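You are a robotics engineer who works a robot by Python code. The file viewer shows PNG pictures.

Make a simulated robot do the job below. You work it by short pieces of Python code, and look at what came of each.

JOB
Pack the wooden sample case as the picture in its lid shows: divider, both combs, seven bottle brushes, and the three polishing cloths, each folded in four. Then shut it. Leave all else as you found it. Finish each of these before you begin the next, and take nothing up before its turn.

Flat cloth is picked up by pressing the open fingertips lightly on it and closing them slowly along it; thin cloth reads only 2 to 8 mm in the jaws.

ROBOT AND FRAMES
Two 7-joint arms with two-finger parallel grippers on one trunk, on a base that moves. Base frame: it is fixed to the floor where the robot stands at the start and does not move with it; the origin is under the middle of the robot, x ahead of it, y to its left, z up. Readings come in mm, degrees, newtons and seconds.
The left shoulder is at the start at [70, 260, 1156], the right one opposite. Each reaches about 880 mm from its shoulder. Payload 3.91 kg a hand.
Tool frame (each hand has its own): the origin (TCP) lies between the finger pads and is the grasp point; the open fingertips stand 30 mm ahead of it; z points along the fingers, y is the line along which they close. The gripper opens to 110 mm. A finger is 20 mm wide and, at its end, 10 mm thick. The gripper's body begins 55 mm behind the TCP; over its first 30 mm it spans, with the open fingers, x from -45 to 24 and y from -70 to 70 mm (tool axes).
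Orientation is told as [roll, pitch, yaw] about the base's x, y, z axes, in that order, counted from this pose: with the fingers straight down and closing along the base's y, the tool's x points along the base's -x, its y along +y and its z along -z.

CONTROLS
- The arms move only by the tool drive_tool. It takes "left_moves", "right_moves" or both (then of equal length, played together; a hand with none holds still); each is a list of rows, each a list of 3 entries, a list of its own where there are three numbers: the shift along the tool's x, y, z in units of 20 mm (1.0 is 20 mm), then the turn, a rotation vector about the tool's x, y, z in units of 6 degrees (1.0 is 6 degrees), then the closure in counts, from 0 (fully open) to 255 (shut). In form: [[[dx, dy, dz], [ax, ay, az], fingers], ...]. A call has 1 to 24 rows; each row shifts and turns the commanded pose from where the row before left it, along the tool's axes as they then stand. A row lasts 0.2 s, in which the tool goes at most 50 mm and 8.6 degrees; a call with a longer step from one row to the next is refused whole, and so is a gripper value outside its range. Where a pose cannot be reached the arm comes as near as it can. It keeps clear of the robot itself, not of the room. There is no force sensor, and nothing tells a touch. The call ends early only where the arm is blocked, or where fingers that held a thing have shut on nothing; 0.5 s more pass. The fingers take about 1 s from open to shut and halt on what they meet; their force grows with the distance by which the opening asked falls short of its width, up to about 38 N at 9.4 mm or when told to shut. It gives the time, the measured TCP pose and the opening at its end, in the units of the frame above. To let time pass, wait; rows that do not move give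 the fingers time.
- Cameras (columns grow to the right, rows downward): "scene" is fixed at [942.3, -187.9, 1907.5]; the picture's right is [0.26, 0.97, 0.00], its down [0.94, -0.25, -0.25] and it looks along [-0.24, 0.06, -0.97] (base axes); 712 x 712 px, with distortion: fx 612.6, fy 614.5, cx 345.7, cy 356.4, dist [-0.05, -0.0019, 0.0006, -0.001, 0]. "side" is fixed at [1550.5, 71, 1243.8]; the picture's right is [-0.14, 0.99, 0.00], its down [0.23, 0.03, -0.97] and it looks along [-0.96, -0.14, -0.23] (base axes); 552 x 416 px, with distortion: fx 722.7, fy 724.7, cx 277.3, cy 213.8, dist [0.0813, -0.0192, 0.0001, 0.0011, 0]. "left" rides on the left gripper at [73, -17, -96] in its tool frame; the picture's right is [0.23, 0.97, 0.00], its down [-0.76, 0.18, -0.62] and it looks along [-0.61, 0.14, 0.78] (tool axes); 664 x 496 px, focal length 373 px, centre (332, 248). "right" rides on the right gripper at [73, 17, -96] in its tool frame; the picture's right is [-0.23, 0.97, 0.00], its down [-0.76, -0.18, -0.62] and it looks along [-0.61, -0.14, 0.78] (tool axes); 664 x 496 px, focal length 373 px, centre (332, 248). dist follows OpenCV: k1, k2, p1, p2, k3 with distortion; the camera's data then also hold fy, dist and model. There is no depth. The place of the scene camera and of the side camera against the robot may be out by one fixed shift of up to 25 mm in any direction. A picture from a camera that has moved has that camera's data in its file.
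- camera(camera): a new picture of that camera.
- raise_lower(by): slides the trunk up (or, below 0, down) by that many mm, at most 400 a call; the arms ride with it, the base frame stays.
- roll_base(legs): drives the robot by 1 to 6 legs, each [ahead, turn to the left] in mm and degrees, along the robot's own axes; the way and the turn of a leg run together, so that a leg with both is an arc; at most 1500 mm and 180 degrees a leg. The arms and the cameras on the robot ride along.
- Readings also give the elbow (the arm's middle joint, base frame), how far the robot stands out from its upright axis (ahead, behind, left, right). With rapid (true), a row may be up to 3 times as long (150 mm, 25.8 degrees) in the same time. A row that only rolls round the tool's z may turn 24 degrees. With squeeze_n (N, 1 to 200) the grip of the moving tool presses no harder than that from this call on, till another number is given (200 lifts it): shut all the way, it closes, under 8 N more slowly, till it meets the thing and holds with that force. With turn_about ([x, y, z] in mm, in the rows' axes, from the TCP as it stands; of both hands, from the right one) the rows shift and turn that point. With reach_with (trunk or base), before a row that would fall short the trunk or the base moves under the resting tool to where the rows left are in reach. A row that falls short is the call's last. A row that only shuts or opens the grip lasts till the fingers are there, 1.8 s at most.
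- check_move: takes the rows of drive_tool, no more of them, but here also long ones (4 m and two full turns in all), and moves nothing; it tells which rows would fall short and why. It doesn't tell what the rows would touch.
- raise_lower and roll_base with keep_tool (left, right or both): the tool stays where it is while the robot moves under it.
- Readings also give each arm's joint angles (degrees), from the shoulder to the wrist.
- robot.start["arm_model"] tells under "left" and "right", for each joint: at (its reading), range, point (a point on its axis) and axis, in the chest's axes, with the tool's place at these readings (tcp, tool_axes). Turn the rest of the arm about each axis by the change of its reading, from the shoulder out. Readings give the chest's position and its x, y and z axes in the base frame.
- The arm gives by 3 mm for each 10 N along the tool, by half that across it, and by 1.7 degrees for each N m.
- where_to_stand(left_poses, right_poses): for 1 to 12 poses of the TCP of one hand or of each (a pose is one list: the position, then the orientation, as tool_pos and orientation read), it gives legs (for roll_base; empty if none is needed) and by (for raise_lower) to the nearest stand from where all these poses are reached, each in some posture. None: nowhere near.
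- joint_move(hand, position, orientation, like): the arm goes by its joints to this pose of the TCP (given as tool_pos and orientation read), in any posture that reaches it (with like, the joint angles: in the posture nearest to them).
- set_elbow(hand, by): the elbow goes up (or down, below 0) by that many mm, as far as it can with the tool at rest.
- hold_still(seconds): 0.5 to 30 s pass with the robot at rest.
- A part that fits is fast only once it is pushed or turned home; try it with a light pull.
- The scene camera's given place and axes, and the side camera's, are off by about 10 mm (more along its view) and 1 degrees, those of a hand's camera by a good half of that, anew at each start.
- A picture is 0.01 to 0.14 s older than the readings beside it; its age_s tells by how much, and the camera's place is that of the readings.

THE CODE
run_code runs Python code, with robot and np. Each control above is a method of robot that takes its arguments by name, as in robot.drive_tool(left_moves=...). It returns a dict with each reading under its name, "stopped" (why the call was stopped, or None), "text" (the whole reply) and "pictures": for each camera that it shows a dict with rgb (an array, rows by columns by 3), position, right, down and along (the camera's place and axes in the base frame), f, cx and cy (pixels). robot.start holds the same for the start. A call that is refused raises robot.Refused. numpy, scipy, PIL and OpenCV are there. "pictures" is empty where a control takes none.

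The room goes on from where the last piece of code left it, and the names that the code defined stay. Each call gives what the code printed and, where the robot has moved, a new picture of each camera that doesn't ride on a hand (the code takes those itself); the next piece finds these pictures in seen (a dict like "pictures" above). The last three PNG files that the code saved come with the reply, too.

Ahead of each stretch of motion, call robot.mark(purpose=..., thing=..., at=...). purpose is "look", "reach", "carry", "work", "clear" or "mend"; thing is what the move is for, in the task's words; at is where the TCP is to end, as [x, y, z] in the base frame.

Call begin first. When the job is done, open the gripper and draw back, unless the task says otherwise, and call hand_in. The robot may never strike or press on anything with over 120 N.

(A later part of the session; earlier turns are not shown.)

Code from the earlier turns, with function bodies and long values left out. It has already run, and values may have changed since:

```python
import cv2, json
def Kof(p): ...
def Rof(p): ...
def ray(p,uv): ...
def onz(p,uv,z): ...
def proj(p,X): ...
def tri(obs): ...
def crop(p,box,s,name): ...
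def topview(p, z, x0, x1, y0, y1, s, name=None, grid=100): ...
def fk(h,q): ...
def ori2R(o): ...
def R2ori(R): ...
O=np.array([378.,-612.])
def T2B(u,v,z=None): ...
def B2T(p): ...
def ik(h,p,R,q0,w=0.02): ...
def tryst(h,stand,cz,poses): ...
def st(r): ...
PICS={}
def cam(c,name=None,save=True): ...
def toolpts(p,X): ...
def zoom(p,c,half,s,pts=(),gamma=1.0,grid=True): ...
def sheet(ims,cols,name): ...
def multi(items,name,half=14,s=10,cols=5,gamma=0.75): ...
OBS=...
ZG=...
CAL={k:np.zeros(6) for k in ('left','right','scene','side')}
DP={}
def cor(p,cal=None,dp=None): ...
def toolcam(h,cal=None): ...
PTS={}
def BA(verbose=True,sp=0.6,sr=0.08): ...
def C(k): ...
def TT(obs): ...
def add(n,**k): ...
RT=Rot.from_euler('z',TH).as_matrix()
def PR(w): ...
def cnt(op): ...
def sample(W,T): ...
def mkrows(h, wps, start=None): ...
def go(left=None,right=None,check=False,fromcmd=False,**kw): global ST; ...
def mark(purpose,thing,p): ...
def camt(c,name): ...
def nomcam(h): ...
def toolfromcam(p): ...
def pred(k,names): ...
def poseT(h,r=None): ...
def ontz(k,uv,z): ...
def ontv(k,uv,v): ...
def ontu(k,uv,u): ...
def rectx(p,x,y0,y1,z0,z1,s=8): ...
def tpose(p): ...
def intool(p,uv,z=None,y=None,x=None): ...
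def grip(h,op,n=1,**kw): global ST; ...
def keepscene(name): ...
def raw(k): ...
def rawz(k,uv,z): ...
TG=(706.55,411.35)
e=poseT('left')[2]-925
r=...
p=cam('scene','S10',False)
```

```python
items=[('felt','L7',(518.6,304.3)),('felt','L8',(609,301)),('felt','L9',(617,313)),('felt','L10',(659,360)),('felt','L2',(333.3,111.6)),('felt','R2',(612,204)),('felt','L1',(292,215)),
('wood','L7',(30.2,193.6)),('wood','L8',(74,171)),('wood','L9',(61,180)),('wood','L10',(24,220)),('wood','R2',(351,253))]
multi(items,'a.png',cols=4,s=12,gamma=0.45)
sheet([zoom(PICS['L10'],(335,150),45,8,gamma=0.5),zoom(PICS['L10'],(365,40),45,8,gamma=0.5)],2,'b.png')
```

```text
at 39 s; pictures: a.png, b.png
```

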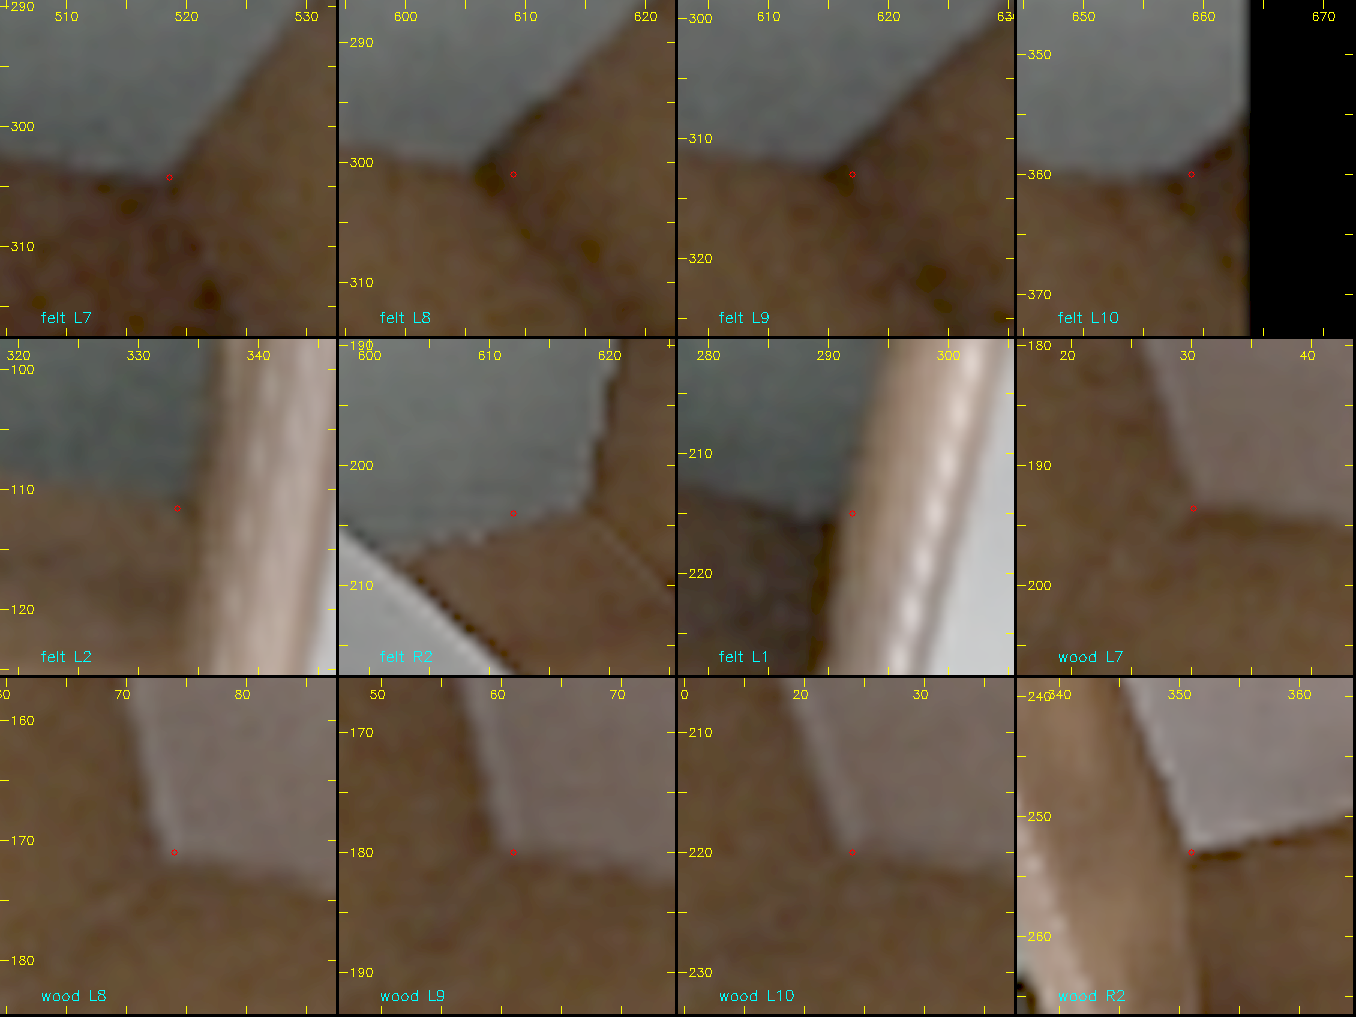

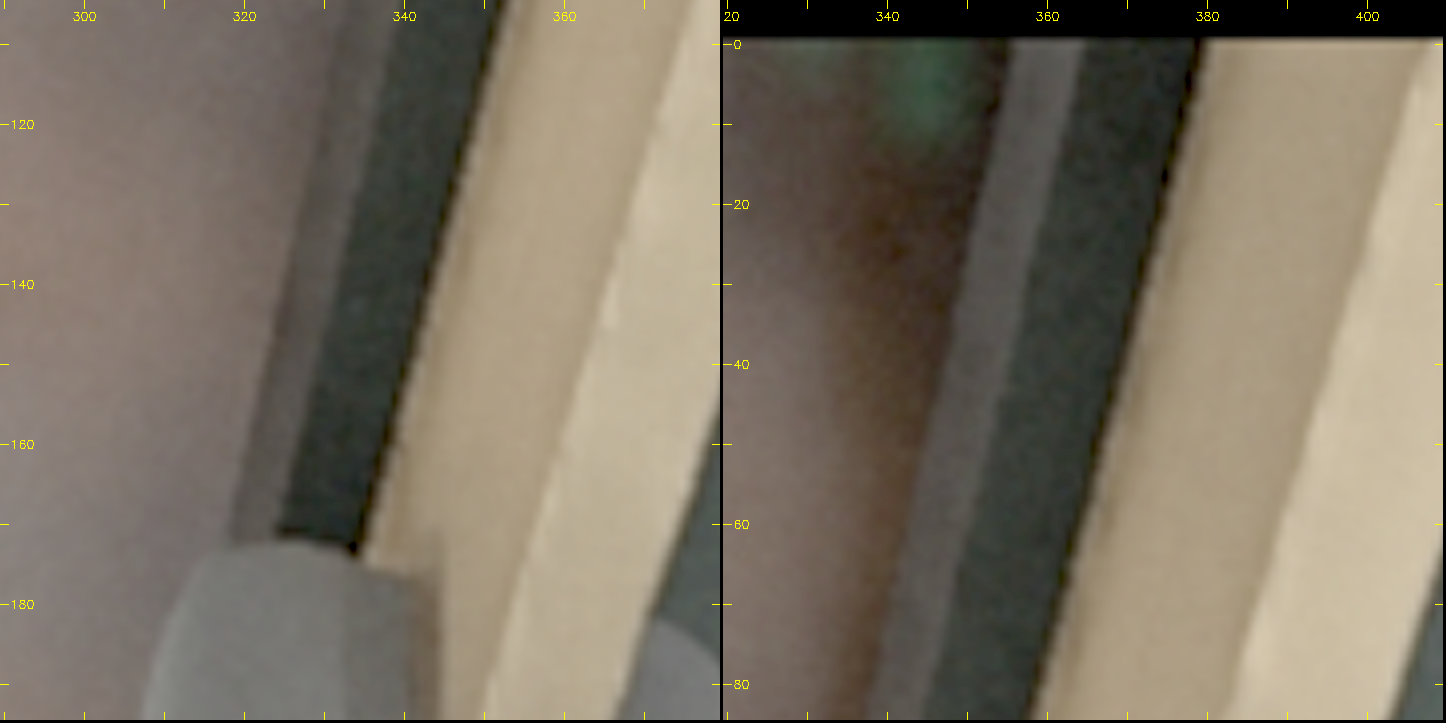

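```python
OBS['feltBL']={'L7':(518.6,304.3),'L8':(605.6,300.8),'L9':(614.7,312.7),'L10':(655.8,360.8),'R2':(617.8,203.6)}
OBS['woodBR']={'L7':(30.0,193.3),'L8':(73.0,171.4),'L9':(59.8,179.9),'L10':(23.3,220.4),'R2':(350.7,253.0)}
for n in ('feltBL','woodBR'): print(n,TT(OBS[n]))
print(TT({'L7':(518.6,304.3),'L2':(333.3,111.4)}))
print(ontv('L2',(325,110.2),495.0),ontv('L2',(98,74.7),495.8))
```

```text
feltBL (array([472.3, 495.4, 857. ]), [0.3, 0.2, 0.3, 0.2, 0.0])
woodBR (array([871.7, 495.5, 826.7]), [0.4, 0.2, 0.2, 0.4, 0.6])
(array([474.7, 493.8, 859.6]), [0.3, 0.3])
[483.  495.  857.2] [694.  495.8 859. ]
at 39 s; pictures: none, as the robot has not moved
```

```python
def tview(k,z,u0,u1,v0,v1,s,grid=10,gamma=0.8,lab=20):
    p=C(k) if isinstance(k,str) else k
    U,V=np.meshgrid(np.arange(u0,u1,1/s),np.arange(v1,v0,-1/s))
    P=np.stack([U,V,np.full_like(U,z)],-1)@RT.T+np.r_[O,0]
    uv=proj(p,P).astype(np.float32)
    im=cv2.remap(p['rgb'],uv[...,0],uv[...,1],cv2.INTER_CUBIC); im=(255*(im/255.)**gamma).astype(np.uint8); ov=im.copy()
    for x in range(int(np.ceil(u0/grid)*grid),int(u1),grid): c=int(round((x-u0)*s)); cv2.line(ov,(c,0),(c,im.shape[0]),(255,255,0),1)
    for y in range(int(np.ceil(v0/grid)*grid),int(v1),grid): c=int(round((v1-y)*s)); cv2.line(ov,(0,c),(im.shape[1],c),(255,255,0),1)
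    im=cv2.addWeighted(im,0.8,ov,0.2,0)
    for x in range(int(np.ceil(u0/lab)*lab),int(u1),lab): cv2.putText(im,str(x),(int((x-u0)*s)+2,12),0,0.4,(255,255,255),1)
    for y in range(int(np.ceil(v0/lab)*lab),int(v1),lab): cv2.putText(im,str(y),(2,int((v1-y)*s)-2),0,0.4,(255,255,255),1)
    return im
sheet([tview(k,853.5,175,425,300,372,5.6) for k in ('L1','L3','L6')],1,'a.png')
sheet([tview(k,853.5,175,425,300,372,5.6) for k in ('L4','S','S10')],1,'b.png')
```

```text
at 39 s; pictures: a.png, b.png
```

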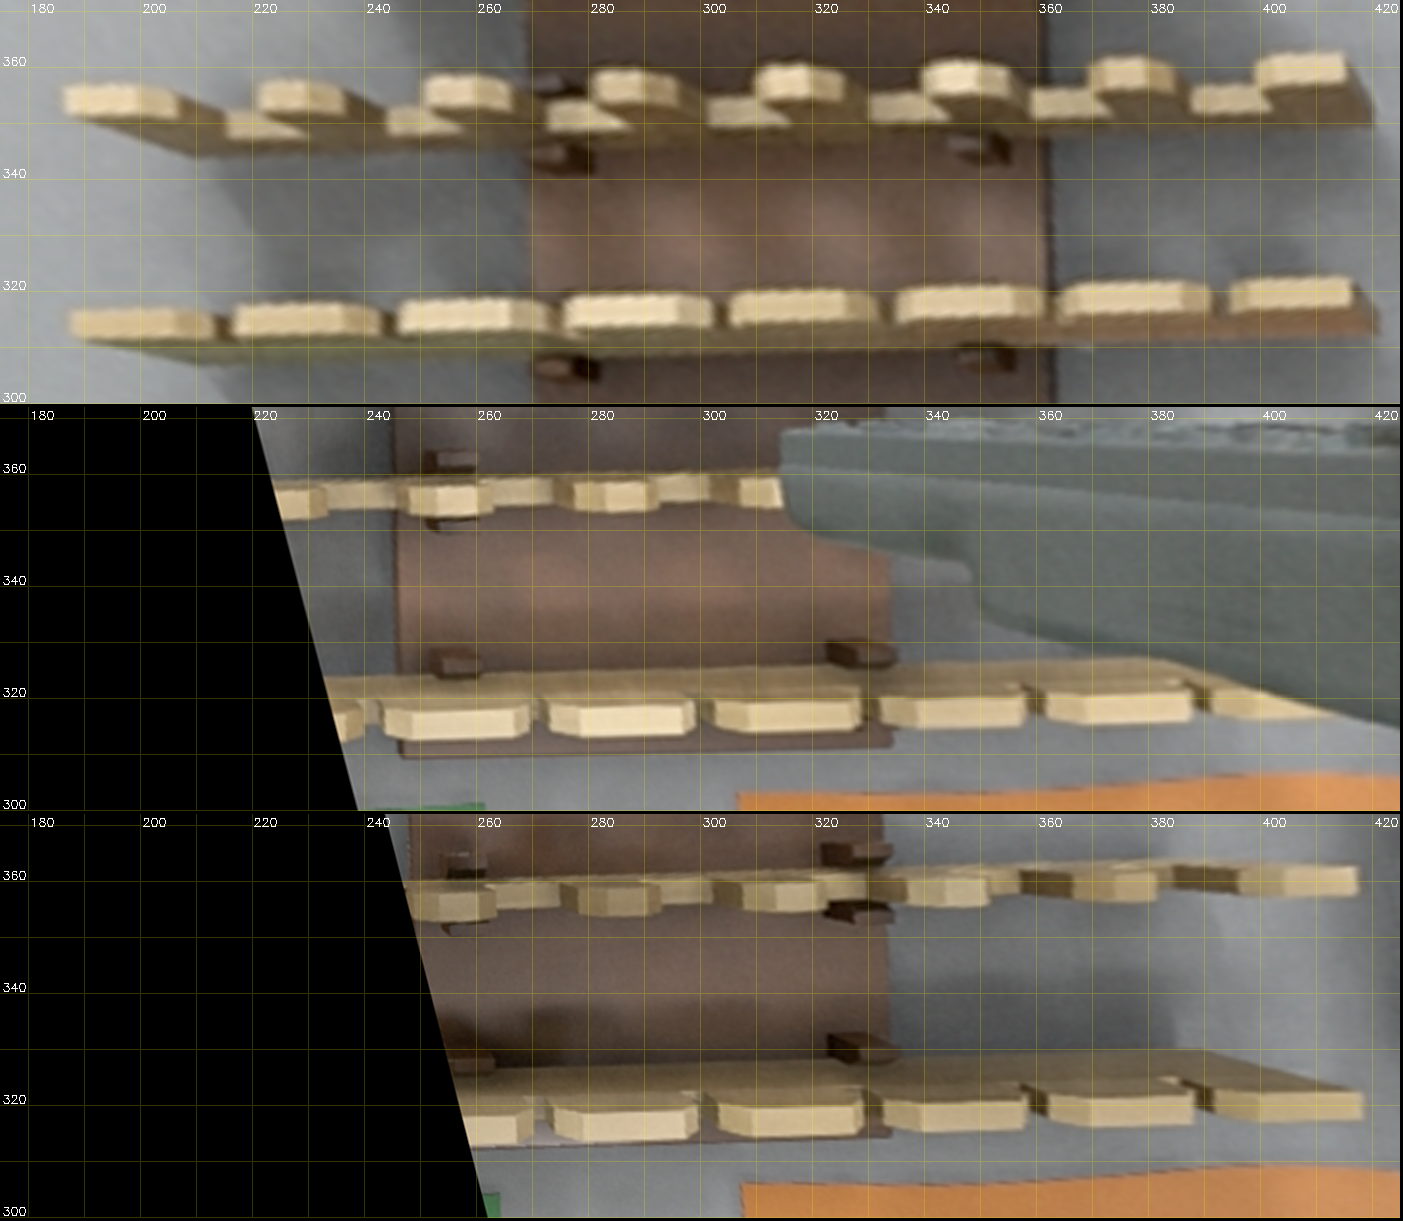

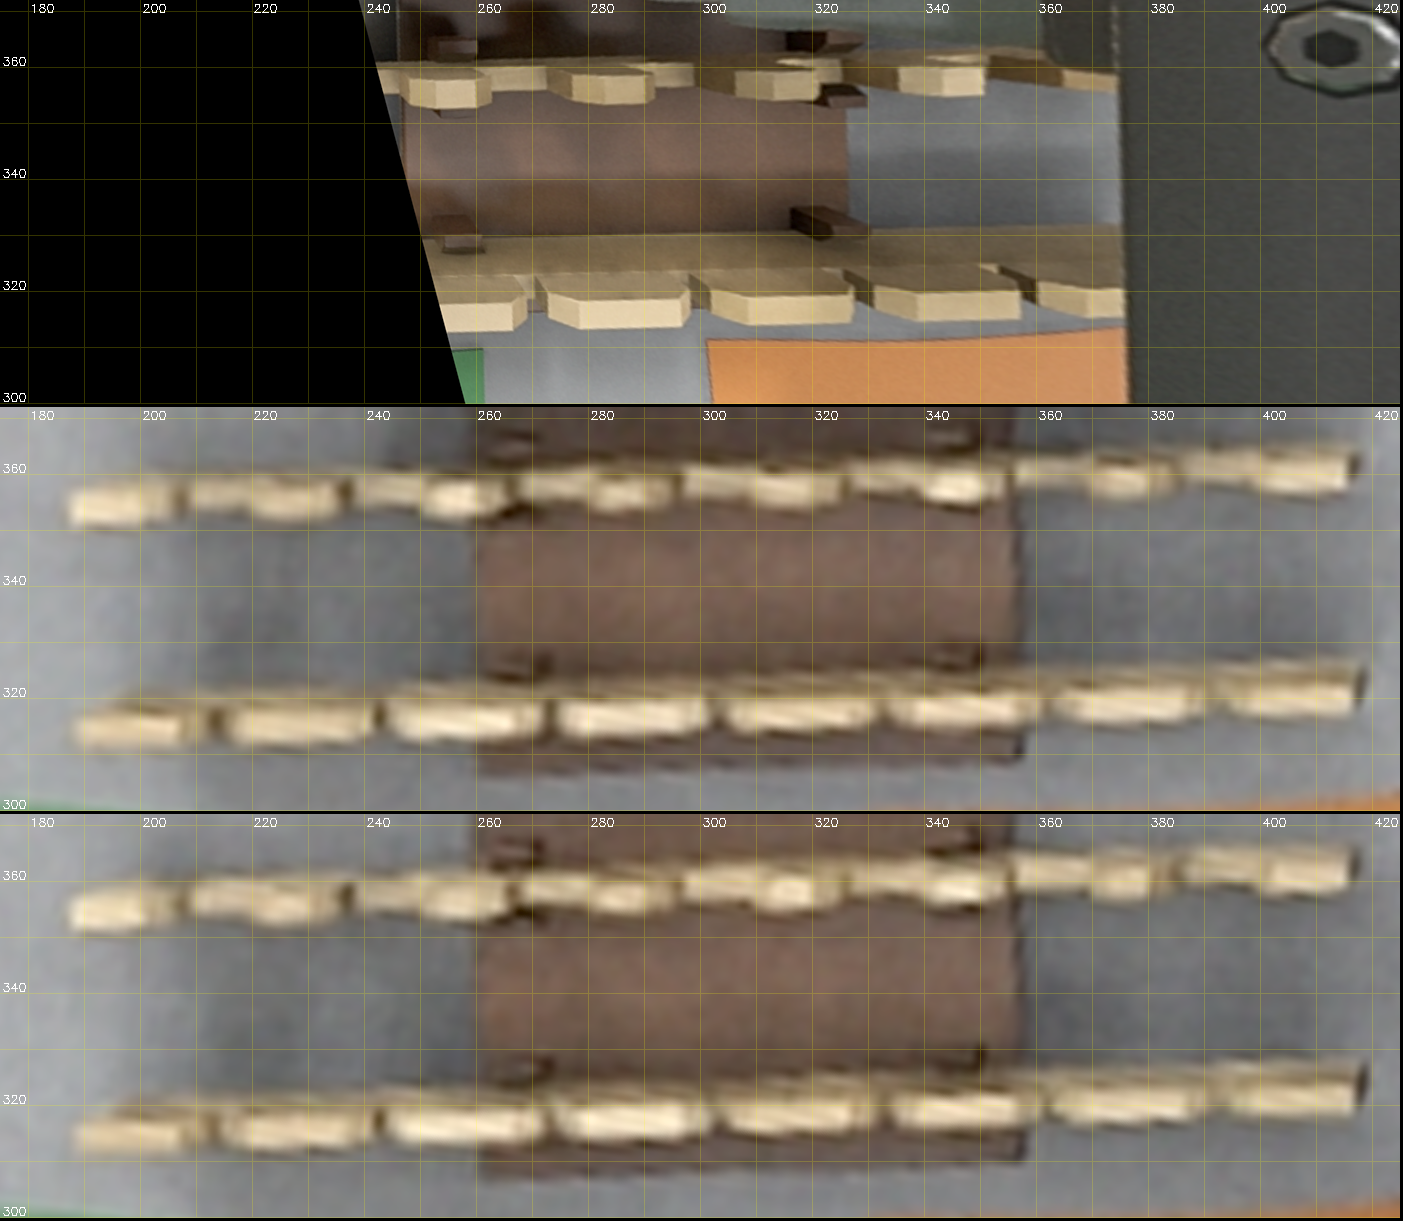

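```python
mark('clear','divider',(700,408,960))
r=go(left=[(TG[0],411.3,908.5,0,0,90.35,16,1),(TG[0],411.3,908.5,0,0,90.35,16,1),(TG[0],411,930,0,0,90.35,18,2),(690,402,968,0,0,84,20,2)],fromcmd=True)
p=camt('left','L11')
mark('reach','comb with narrow notches',(302,318,866.5))
r=go(left=[(500,355,985,0,0,42,24,7),(335,322,965,0,0,8,24,5),(302,318,915,0,0,1.8,24,3)],fromcmd=True)
p=camt('left','L12'); keepscene; print(tpose(p).round(2).tolist())
```

```text
left_moves 6 rows, max step 22.2 3.5
left at [689.9 402.  968.5   0.    0.   84. ] err [-0.1 -0.   0.5  0.   0.  -0. ] open 20.0 q [110.0, -12.0, -116.0, 62.0, -72.0, 32.0, 162.0]
stopped None t 40.4 chest z 1154.5
L11 cam in tool [74.13, -16.45, -96.0] age 0.04
left_moves 15 rows, max step 39.2 8.0
left at [301.6 319.2 915.5  -0.3  -0.2   1.5] err [-0.4  1.2  0.5 -0.3 -0.2 -0.3] open 23.0 q [118.0, 46.0, -129.0, 116.0, -66.0, 10.0, 70.0]
stopped None t 44.0 chest z 1155.1
L12 cam in tool [73.29, -18.24, -95.96] age 0.028
[301.76, 319.18, 915.72, -0.4, -0.27, 1.47]
at 44 s; pictures: scene, side, L11.png, L12.png
```

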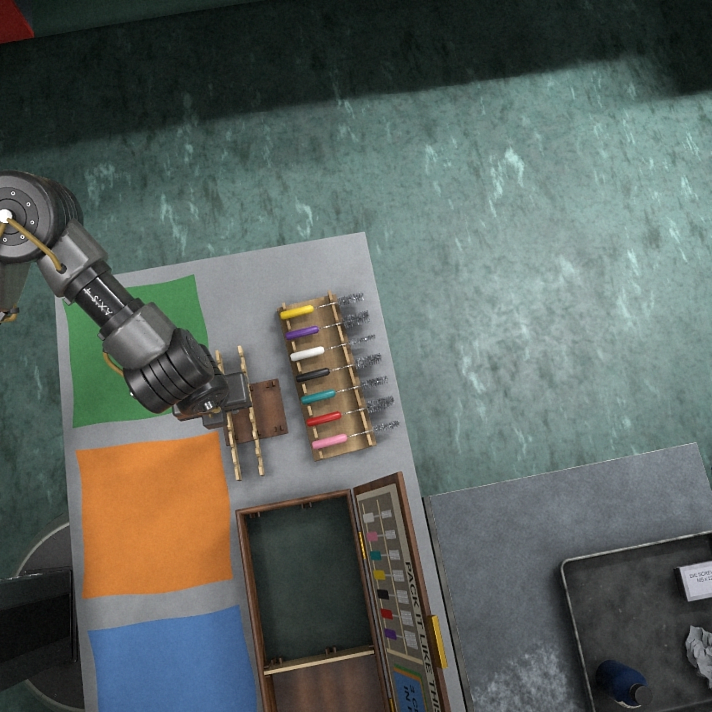

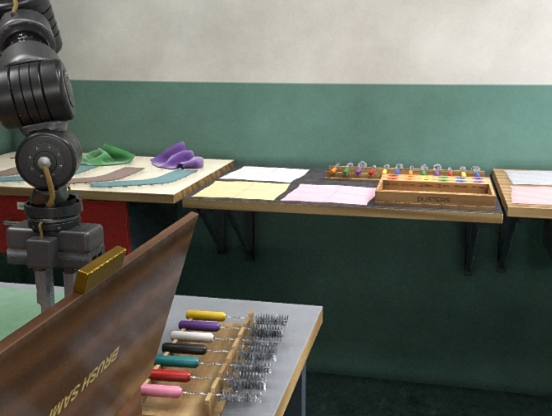

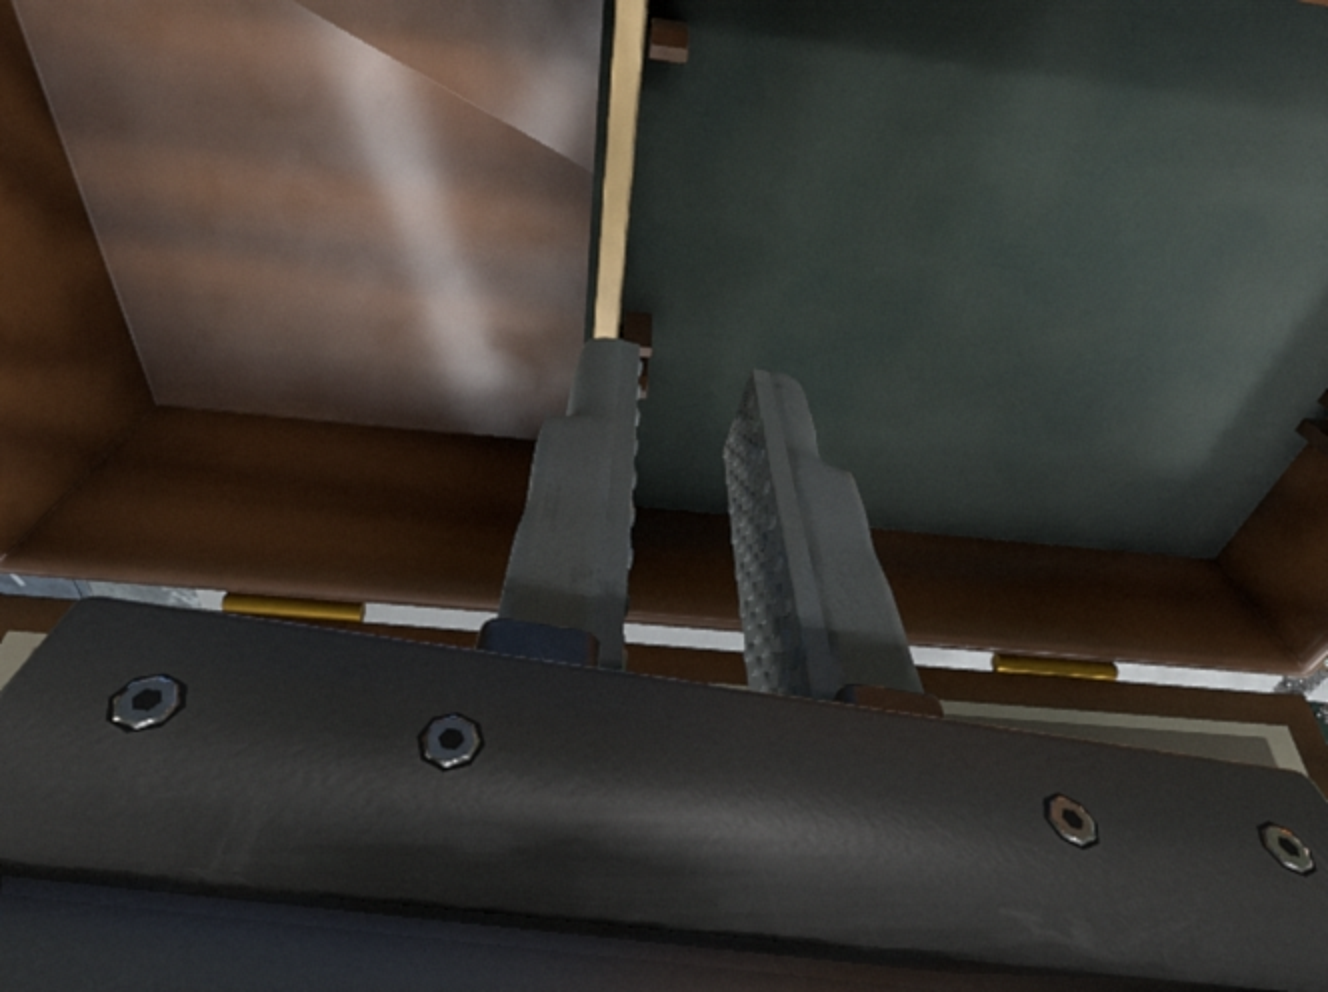

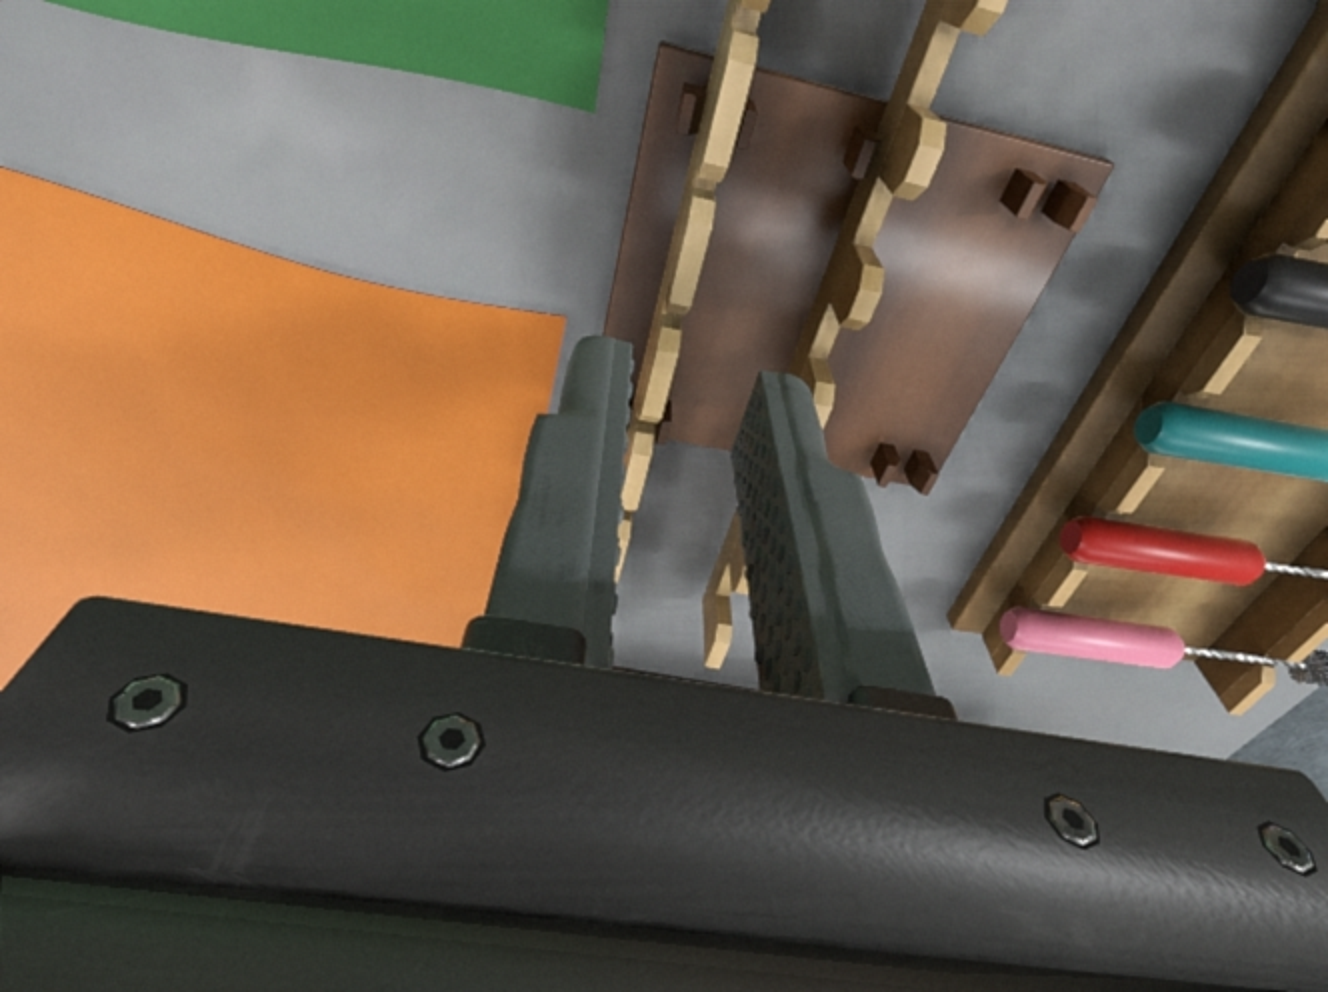

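```python
keepscene('S12')
sheet([tview(k,853.5,175,425,300,372,5.6) for k in ('L12','S12')],1,'a.png')
sheet([tview('L11',903.5,680,730,330,500,6,5,lab=10),tview('S12',903.5,680,730,330,500,6,5,lab=10),tview('L7',857,450,500,330,500,6,5,0.5,lab=10),tview('L7',880.3,450,500,330,500,6,5,0.5,lab=10)],4,'b.png')
```

```text
at 44 s; pictures: a.png, b.png
```

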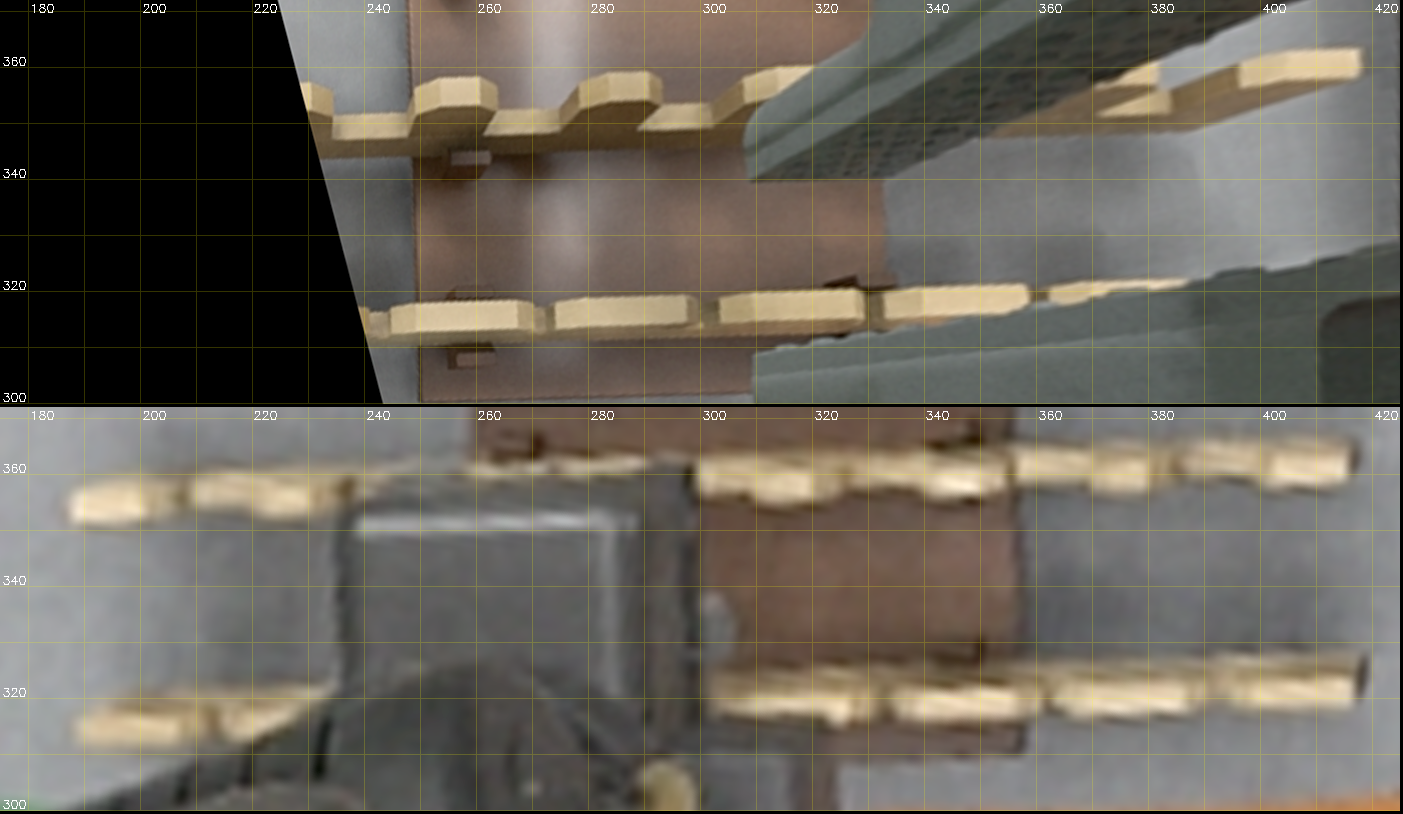

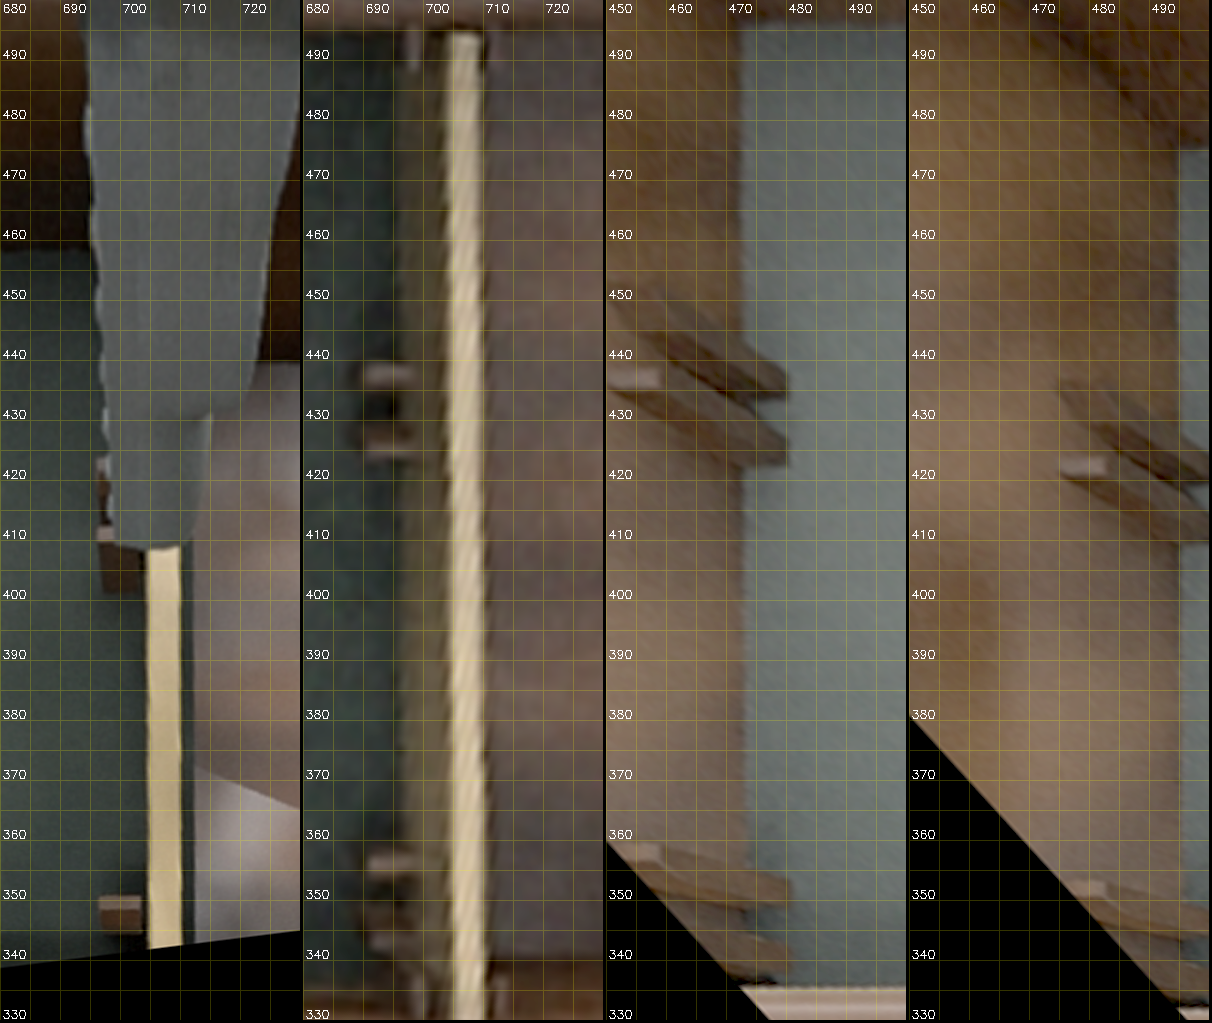

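```python
items=pred('L12',['g3','o2','brA','rkB','rkC','rkD'])+pred('L6',['g3','o2','rkD'])+[('c2R','L12',(356,334)),('c2R','L6',(242,304)),('c2R','S12',(260.3,474.2)),('c1R','L6',(178,294)),('c1R','S12',(237,479.6)),('cFLb','L6',(189,306)),
('tooth','L12',(352,98)),('tooth','L12',(339,152)),('tooth','L12',(334,166)),('tooth','L12',(326,208)),('tooth','L6',(168,160))]
for it in items: print(it)
multi(items,'a.png',cols=5)
```

```text
('g3', 'L12', array([298.6,  54.8]))
('o2', 'L12', array([284.4, 156.9]))
('brA', 'L12', array([475.8, 313.6]))
('rkB', 'L12', array([330.1,  19.7]))
('rkC', 'L12', array([557. ,  80.5]))
('rkD', 'L12', array([463.3, 242.9]))
('g3', 'L6', array([133.8,   8.6]))
('o2', 'L6', array([145.7, 119.6]))
('rkD', 'L6', array([345.6, 210.4]))
('c2R', 'L12', (356, 334))
('c2R', 'L6', (242, 304))
('c2R', 'S12', (260.3, 474.2))
('c1R', 'L6', (178, 294))
('c1R', 'S12', (237, 479.6))
('cFLb', 'L6', (189, 306))
('tooth', 'L12', (352, 98))
('tooth', 'L12', (339, 152))
('tooth', 'L12', (334, 166))
('tooth', 'L12', (326, 208))
('tooth', 'L6', (168, 160))
at 44 s; pictures: a.png
```

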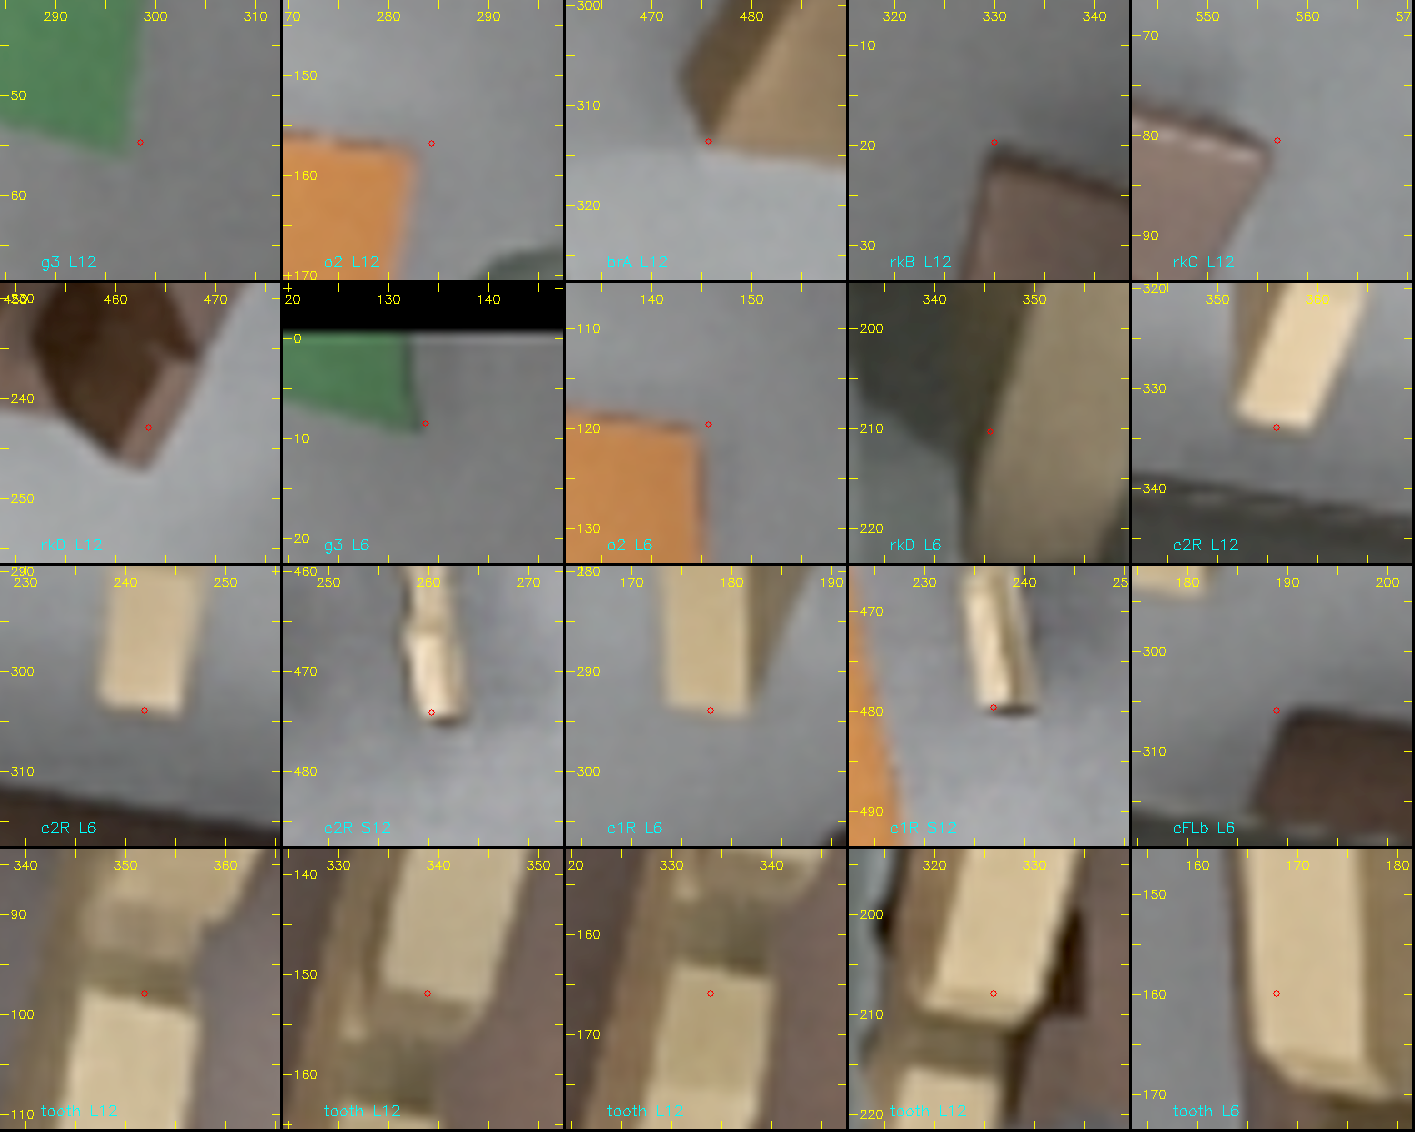

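```python
add('g3',L12=(297.3,56.3),L6=(133.3,9.7));add('o2',L12=(282.7,157.6),L6=(144.5,120.3));add('brA',L12=(475.8,314.6))
add('c2R2',L12=(355.6,333.7),L6=(241.4,304.0),S12=(260.4,474.1));add('c1R2',L6=(177.4,294.1),S12=(237.0,479.5)); ZG.update(c2R2='c2',c1R2='c1')
BA(False)
print(CAL['left'].round(2).tolist(),[(k,DP[k].round(2).tolist()) for k in ('L3','L4','L6','L12','L7')])
for n in ('c1R','c1L','c2R','c2L','c2R2','c1R2','rkC','feltBL','woodBR','cBackL_f','cBackR_f','tBL'): print(n,B2T(PTS[n]))
zc=PTS['c1R'][2]
print(rawz('L12',[(339.4,152.0),(332.5,176.0),(325.0,208.0),(355.6,333.7)],zc))
print(rawz('L6',[(177.4,294.1),(241.4,304.0)],zc))
```

```text
[-4.15, -1.73, 1.1, 0.17, -0.07, -0.06] [('L3', [-0.15, -0.01, -0.1, -0.02, 0.03, -0.03]), ('L4', [-0.12, -0.12, 0.04, 0.02, -0.02, -0.01]), ('L6', [-0.19, 0.06, -0.17, -0.0, 0.04, 0.04]), ('L12', [-0.2, 0.33, -0.43, 0.01, 0.03, -0.03]), ('L7', [-0.06, 0.2, 0.1, 0.01, 0.02, -0.05])]
c1R [416.4 320.  854.1]
c1L [188.2 313.8 854. ]
c2R [415.7 358.1 854.2]
c2L [187.1 353.6 854.2]
c2R2 [415.5 360.4 854.5]
c1R2 [416.9 320.4 854.1]
rkC [250.3 409.4 824.2]
feltBL [472.  495.4 856.7]
woodBR [871.6 495.5 826.7]
cBackL_f [478.3 421.8 880.3]
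cBackR_f [698.7 423.5 880.1]
tBL [ -8.  616.4 817.4]
[[297.2 316.8 854.1]
 [309.4 316.9 854.1]
 [327.3 317.7 854.1]
 [417.  360.7 854.1]]
[[417.5 320.1 854.1]
 [416.6 360.2 854.1]]
at 44 s; pictures: none, as the robot has not moved
```

```python
r=go(left=[(303.3,316.9,867,0,0,1.75,23,4)])
grip('left',0)
pg=camt('left','L13'); G1=tpose(pg); print(G1.round(2).tolist())
mark('carry','comb with narrow notches',(588.6,429.7,900))
r=go(left=[(303.3,316.9,900,0,0,1.75,0,3)],fromcmd=True)
p=camt('left','L14')
```

```text
left_moves 4 rows, max step 14.7 0.1
left at [303.4 317.3 866.9   0.2   0.2   2. ] err [ 0.1  0.4 -0.1  0.2  0.2  0.3] open 23.0 q [110.0, 47.0, -127.0, 115.0, -65.0, 3.0, 70.0]
stopped None t 45.2 chest z 1155.2
left open 4.2 [303.3 317.5 866.8   0.2   0.2   2. ] None
L13 cam in tool [73.33, -18.42, -96.11] age 0.046
[303.43, 317.38, 867.03, 0.11, 0.16, 2.0]
left_moves 3 rows, max step 13.4 0.0
left at [303.9 316.7 900.2   0.2   0.2   2. ] err [ 0.6 -0.2  0.2  0.2  0.2  0.3] open 4.2 q [114.0, 47.0, -125.0, 116.0, -68.0, 7.0, 71.0]
stopped None t 47.0 chest z 1155.2
L14 cam in tool [73.34, -18.32, -96.01] age 0.047
at 47 s; pictures: scene, side, L13.png, L14.png
```

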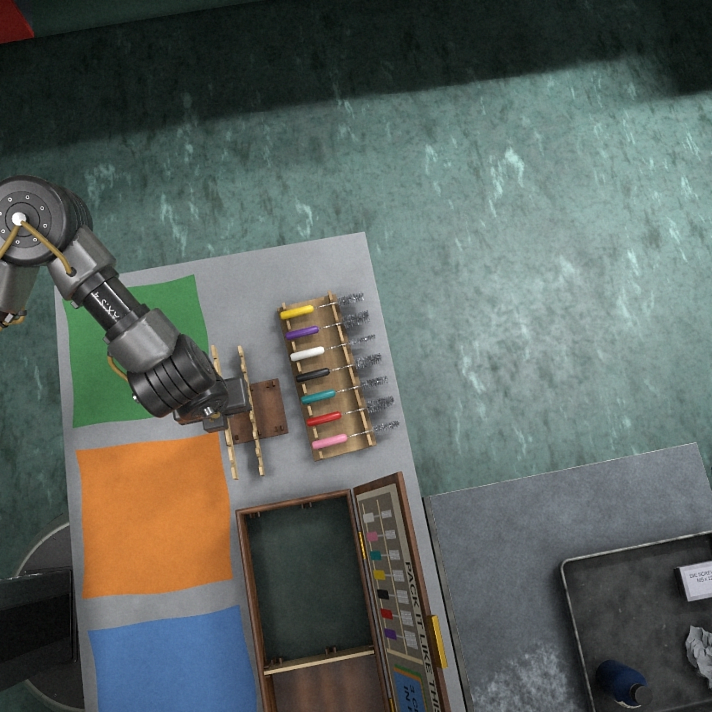

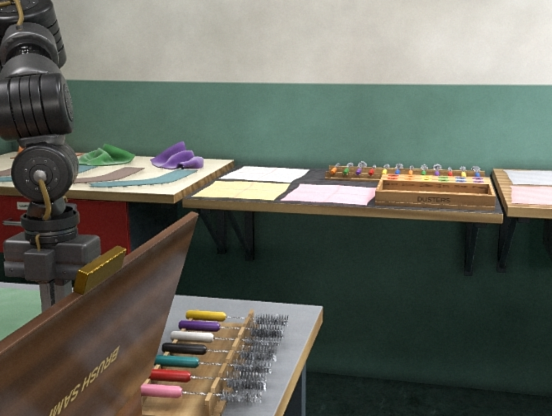

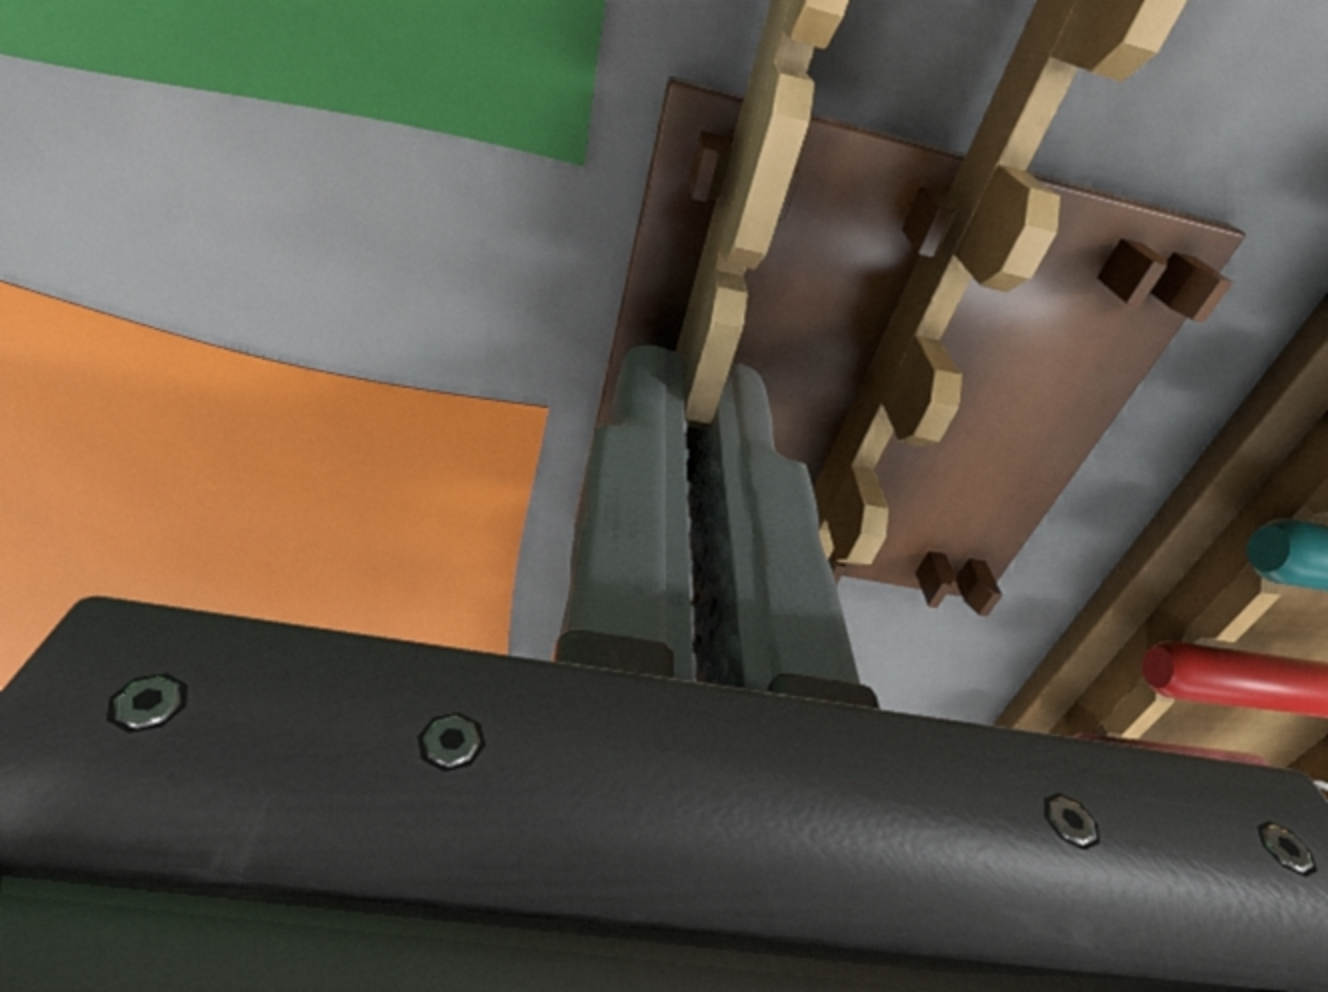

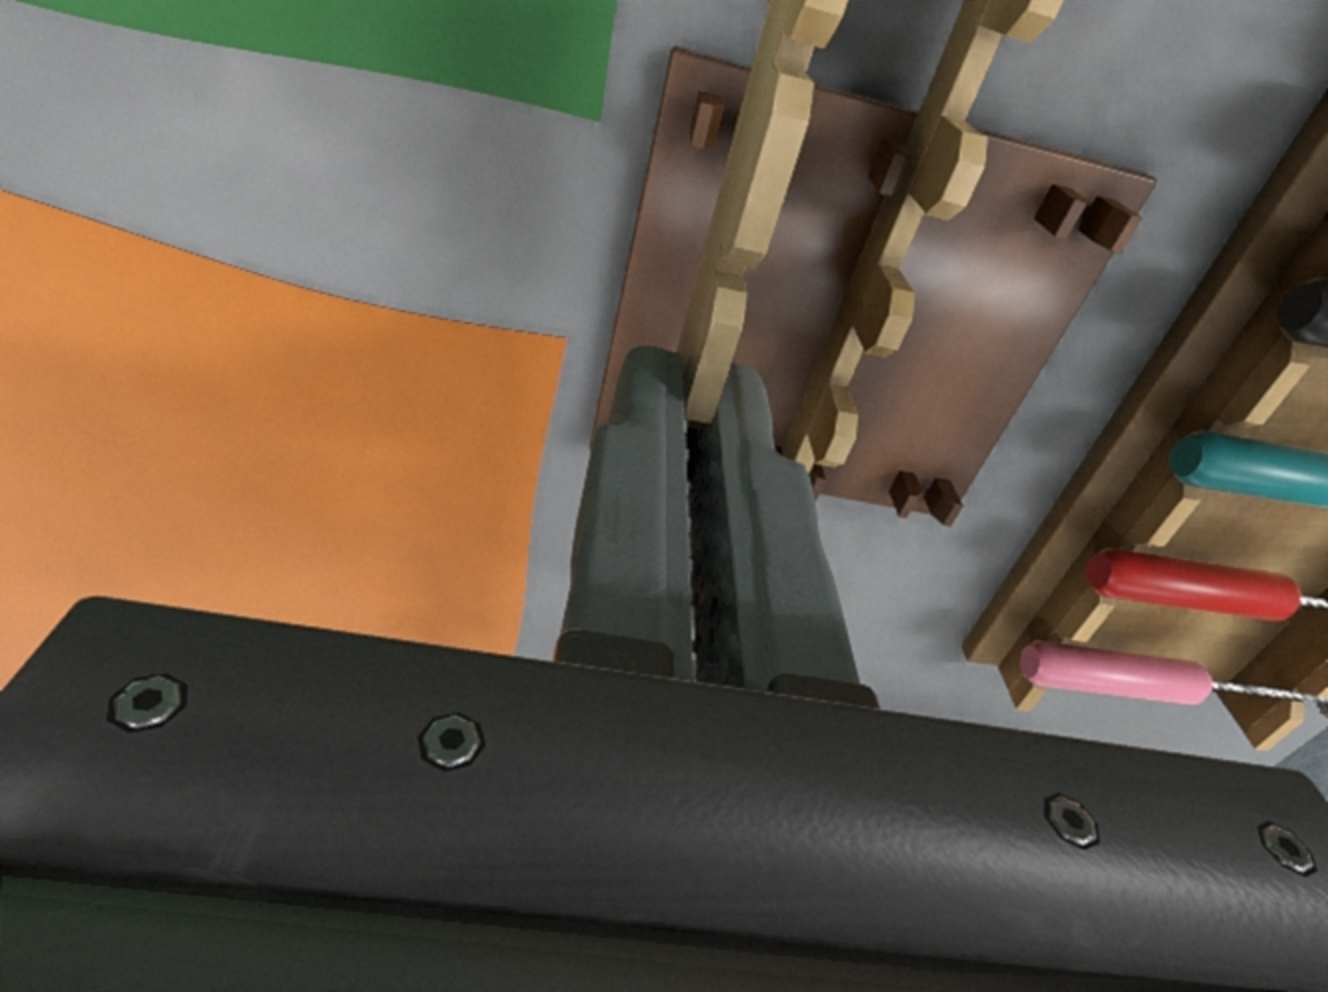

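```python
r=go(left=[(325,326,965,0,0,1.6,0,3),(480,395,978,0,0,0.9,0,5),(588.6,429.7,958,0,0,0.4,0,5)])
p=camt('left','L15'); print(tpose(p).round(2).tolist())
cam('scene','S15',False); cam('right','R15',False)
tp,R=toolfromcam(p)
ims=[]
for x in (114.2,-114.2):
    pts=[proj(C('S15'),tp+R@[x,y,z]) for y in (-2.5,2.5) for z in (12.9,42.9)]
    ims.append(zoom(PICS['S15'],pts[0],24,15,pts,0.7))
sheet(ims,2,'a.png')
```

```text
left_moves 13 rows, max step 40.9 0.2
left at [588.5 429.4 956.8   0.    0.    0. ] err [-0.1 -0.3 -1.2  0.   0.  -0.4] open 4.2 q [111.0, 2.0, -119.0, 73.0, -68.0, 28.0, 75.0]
stopped None t 50.2 chest z 1154.5
L15 cam in tool [73.43, -18.48, -95.9] age 0.034
[588.55, 429.43, 957.02, -0.0, -0.1, -0.0]
at 50 s; pictures: scene, side, L15.png, a.png
```

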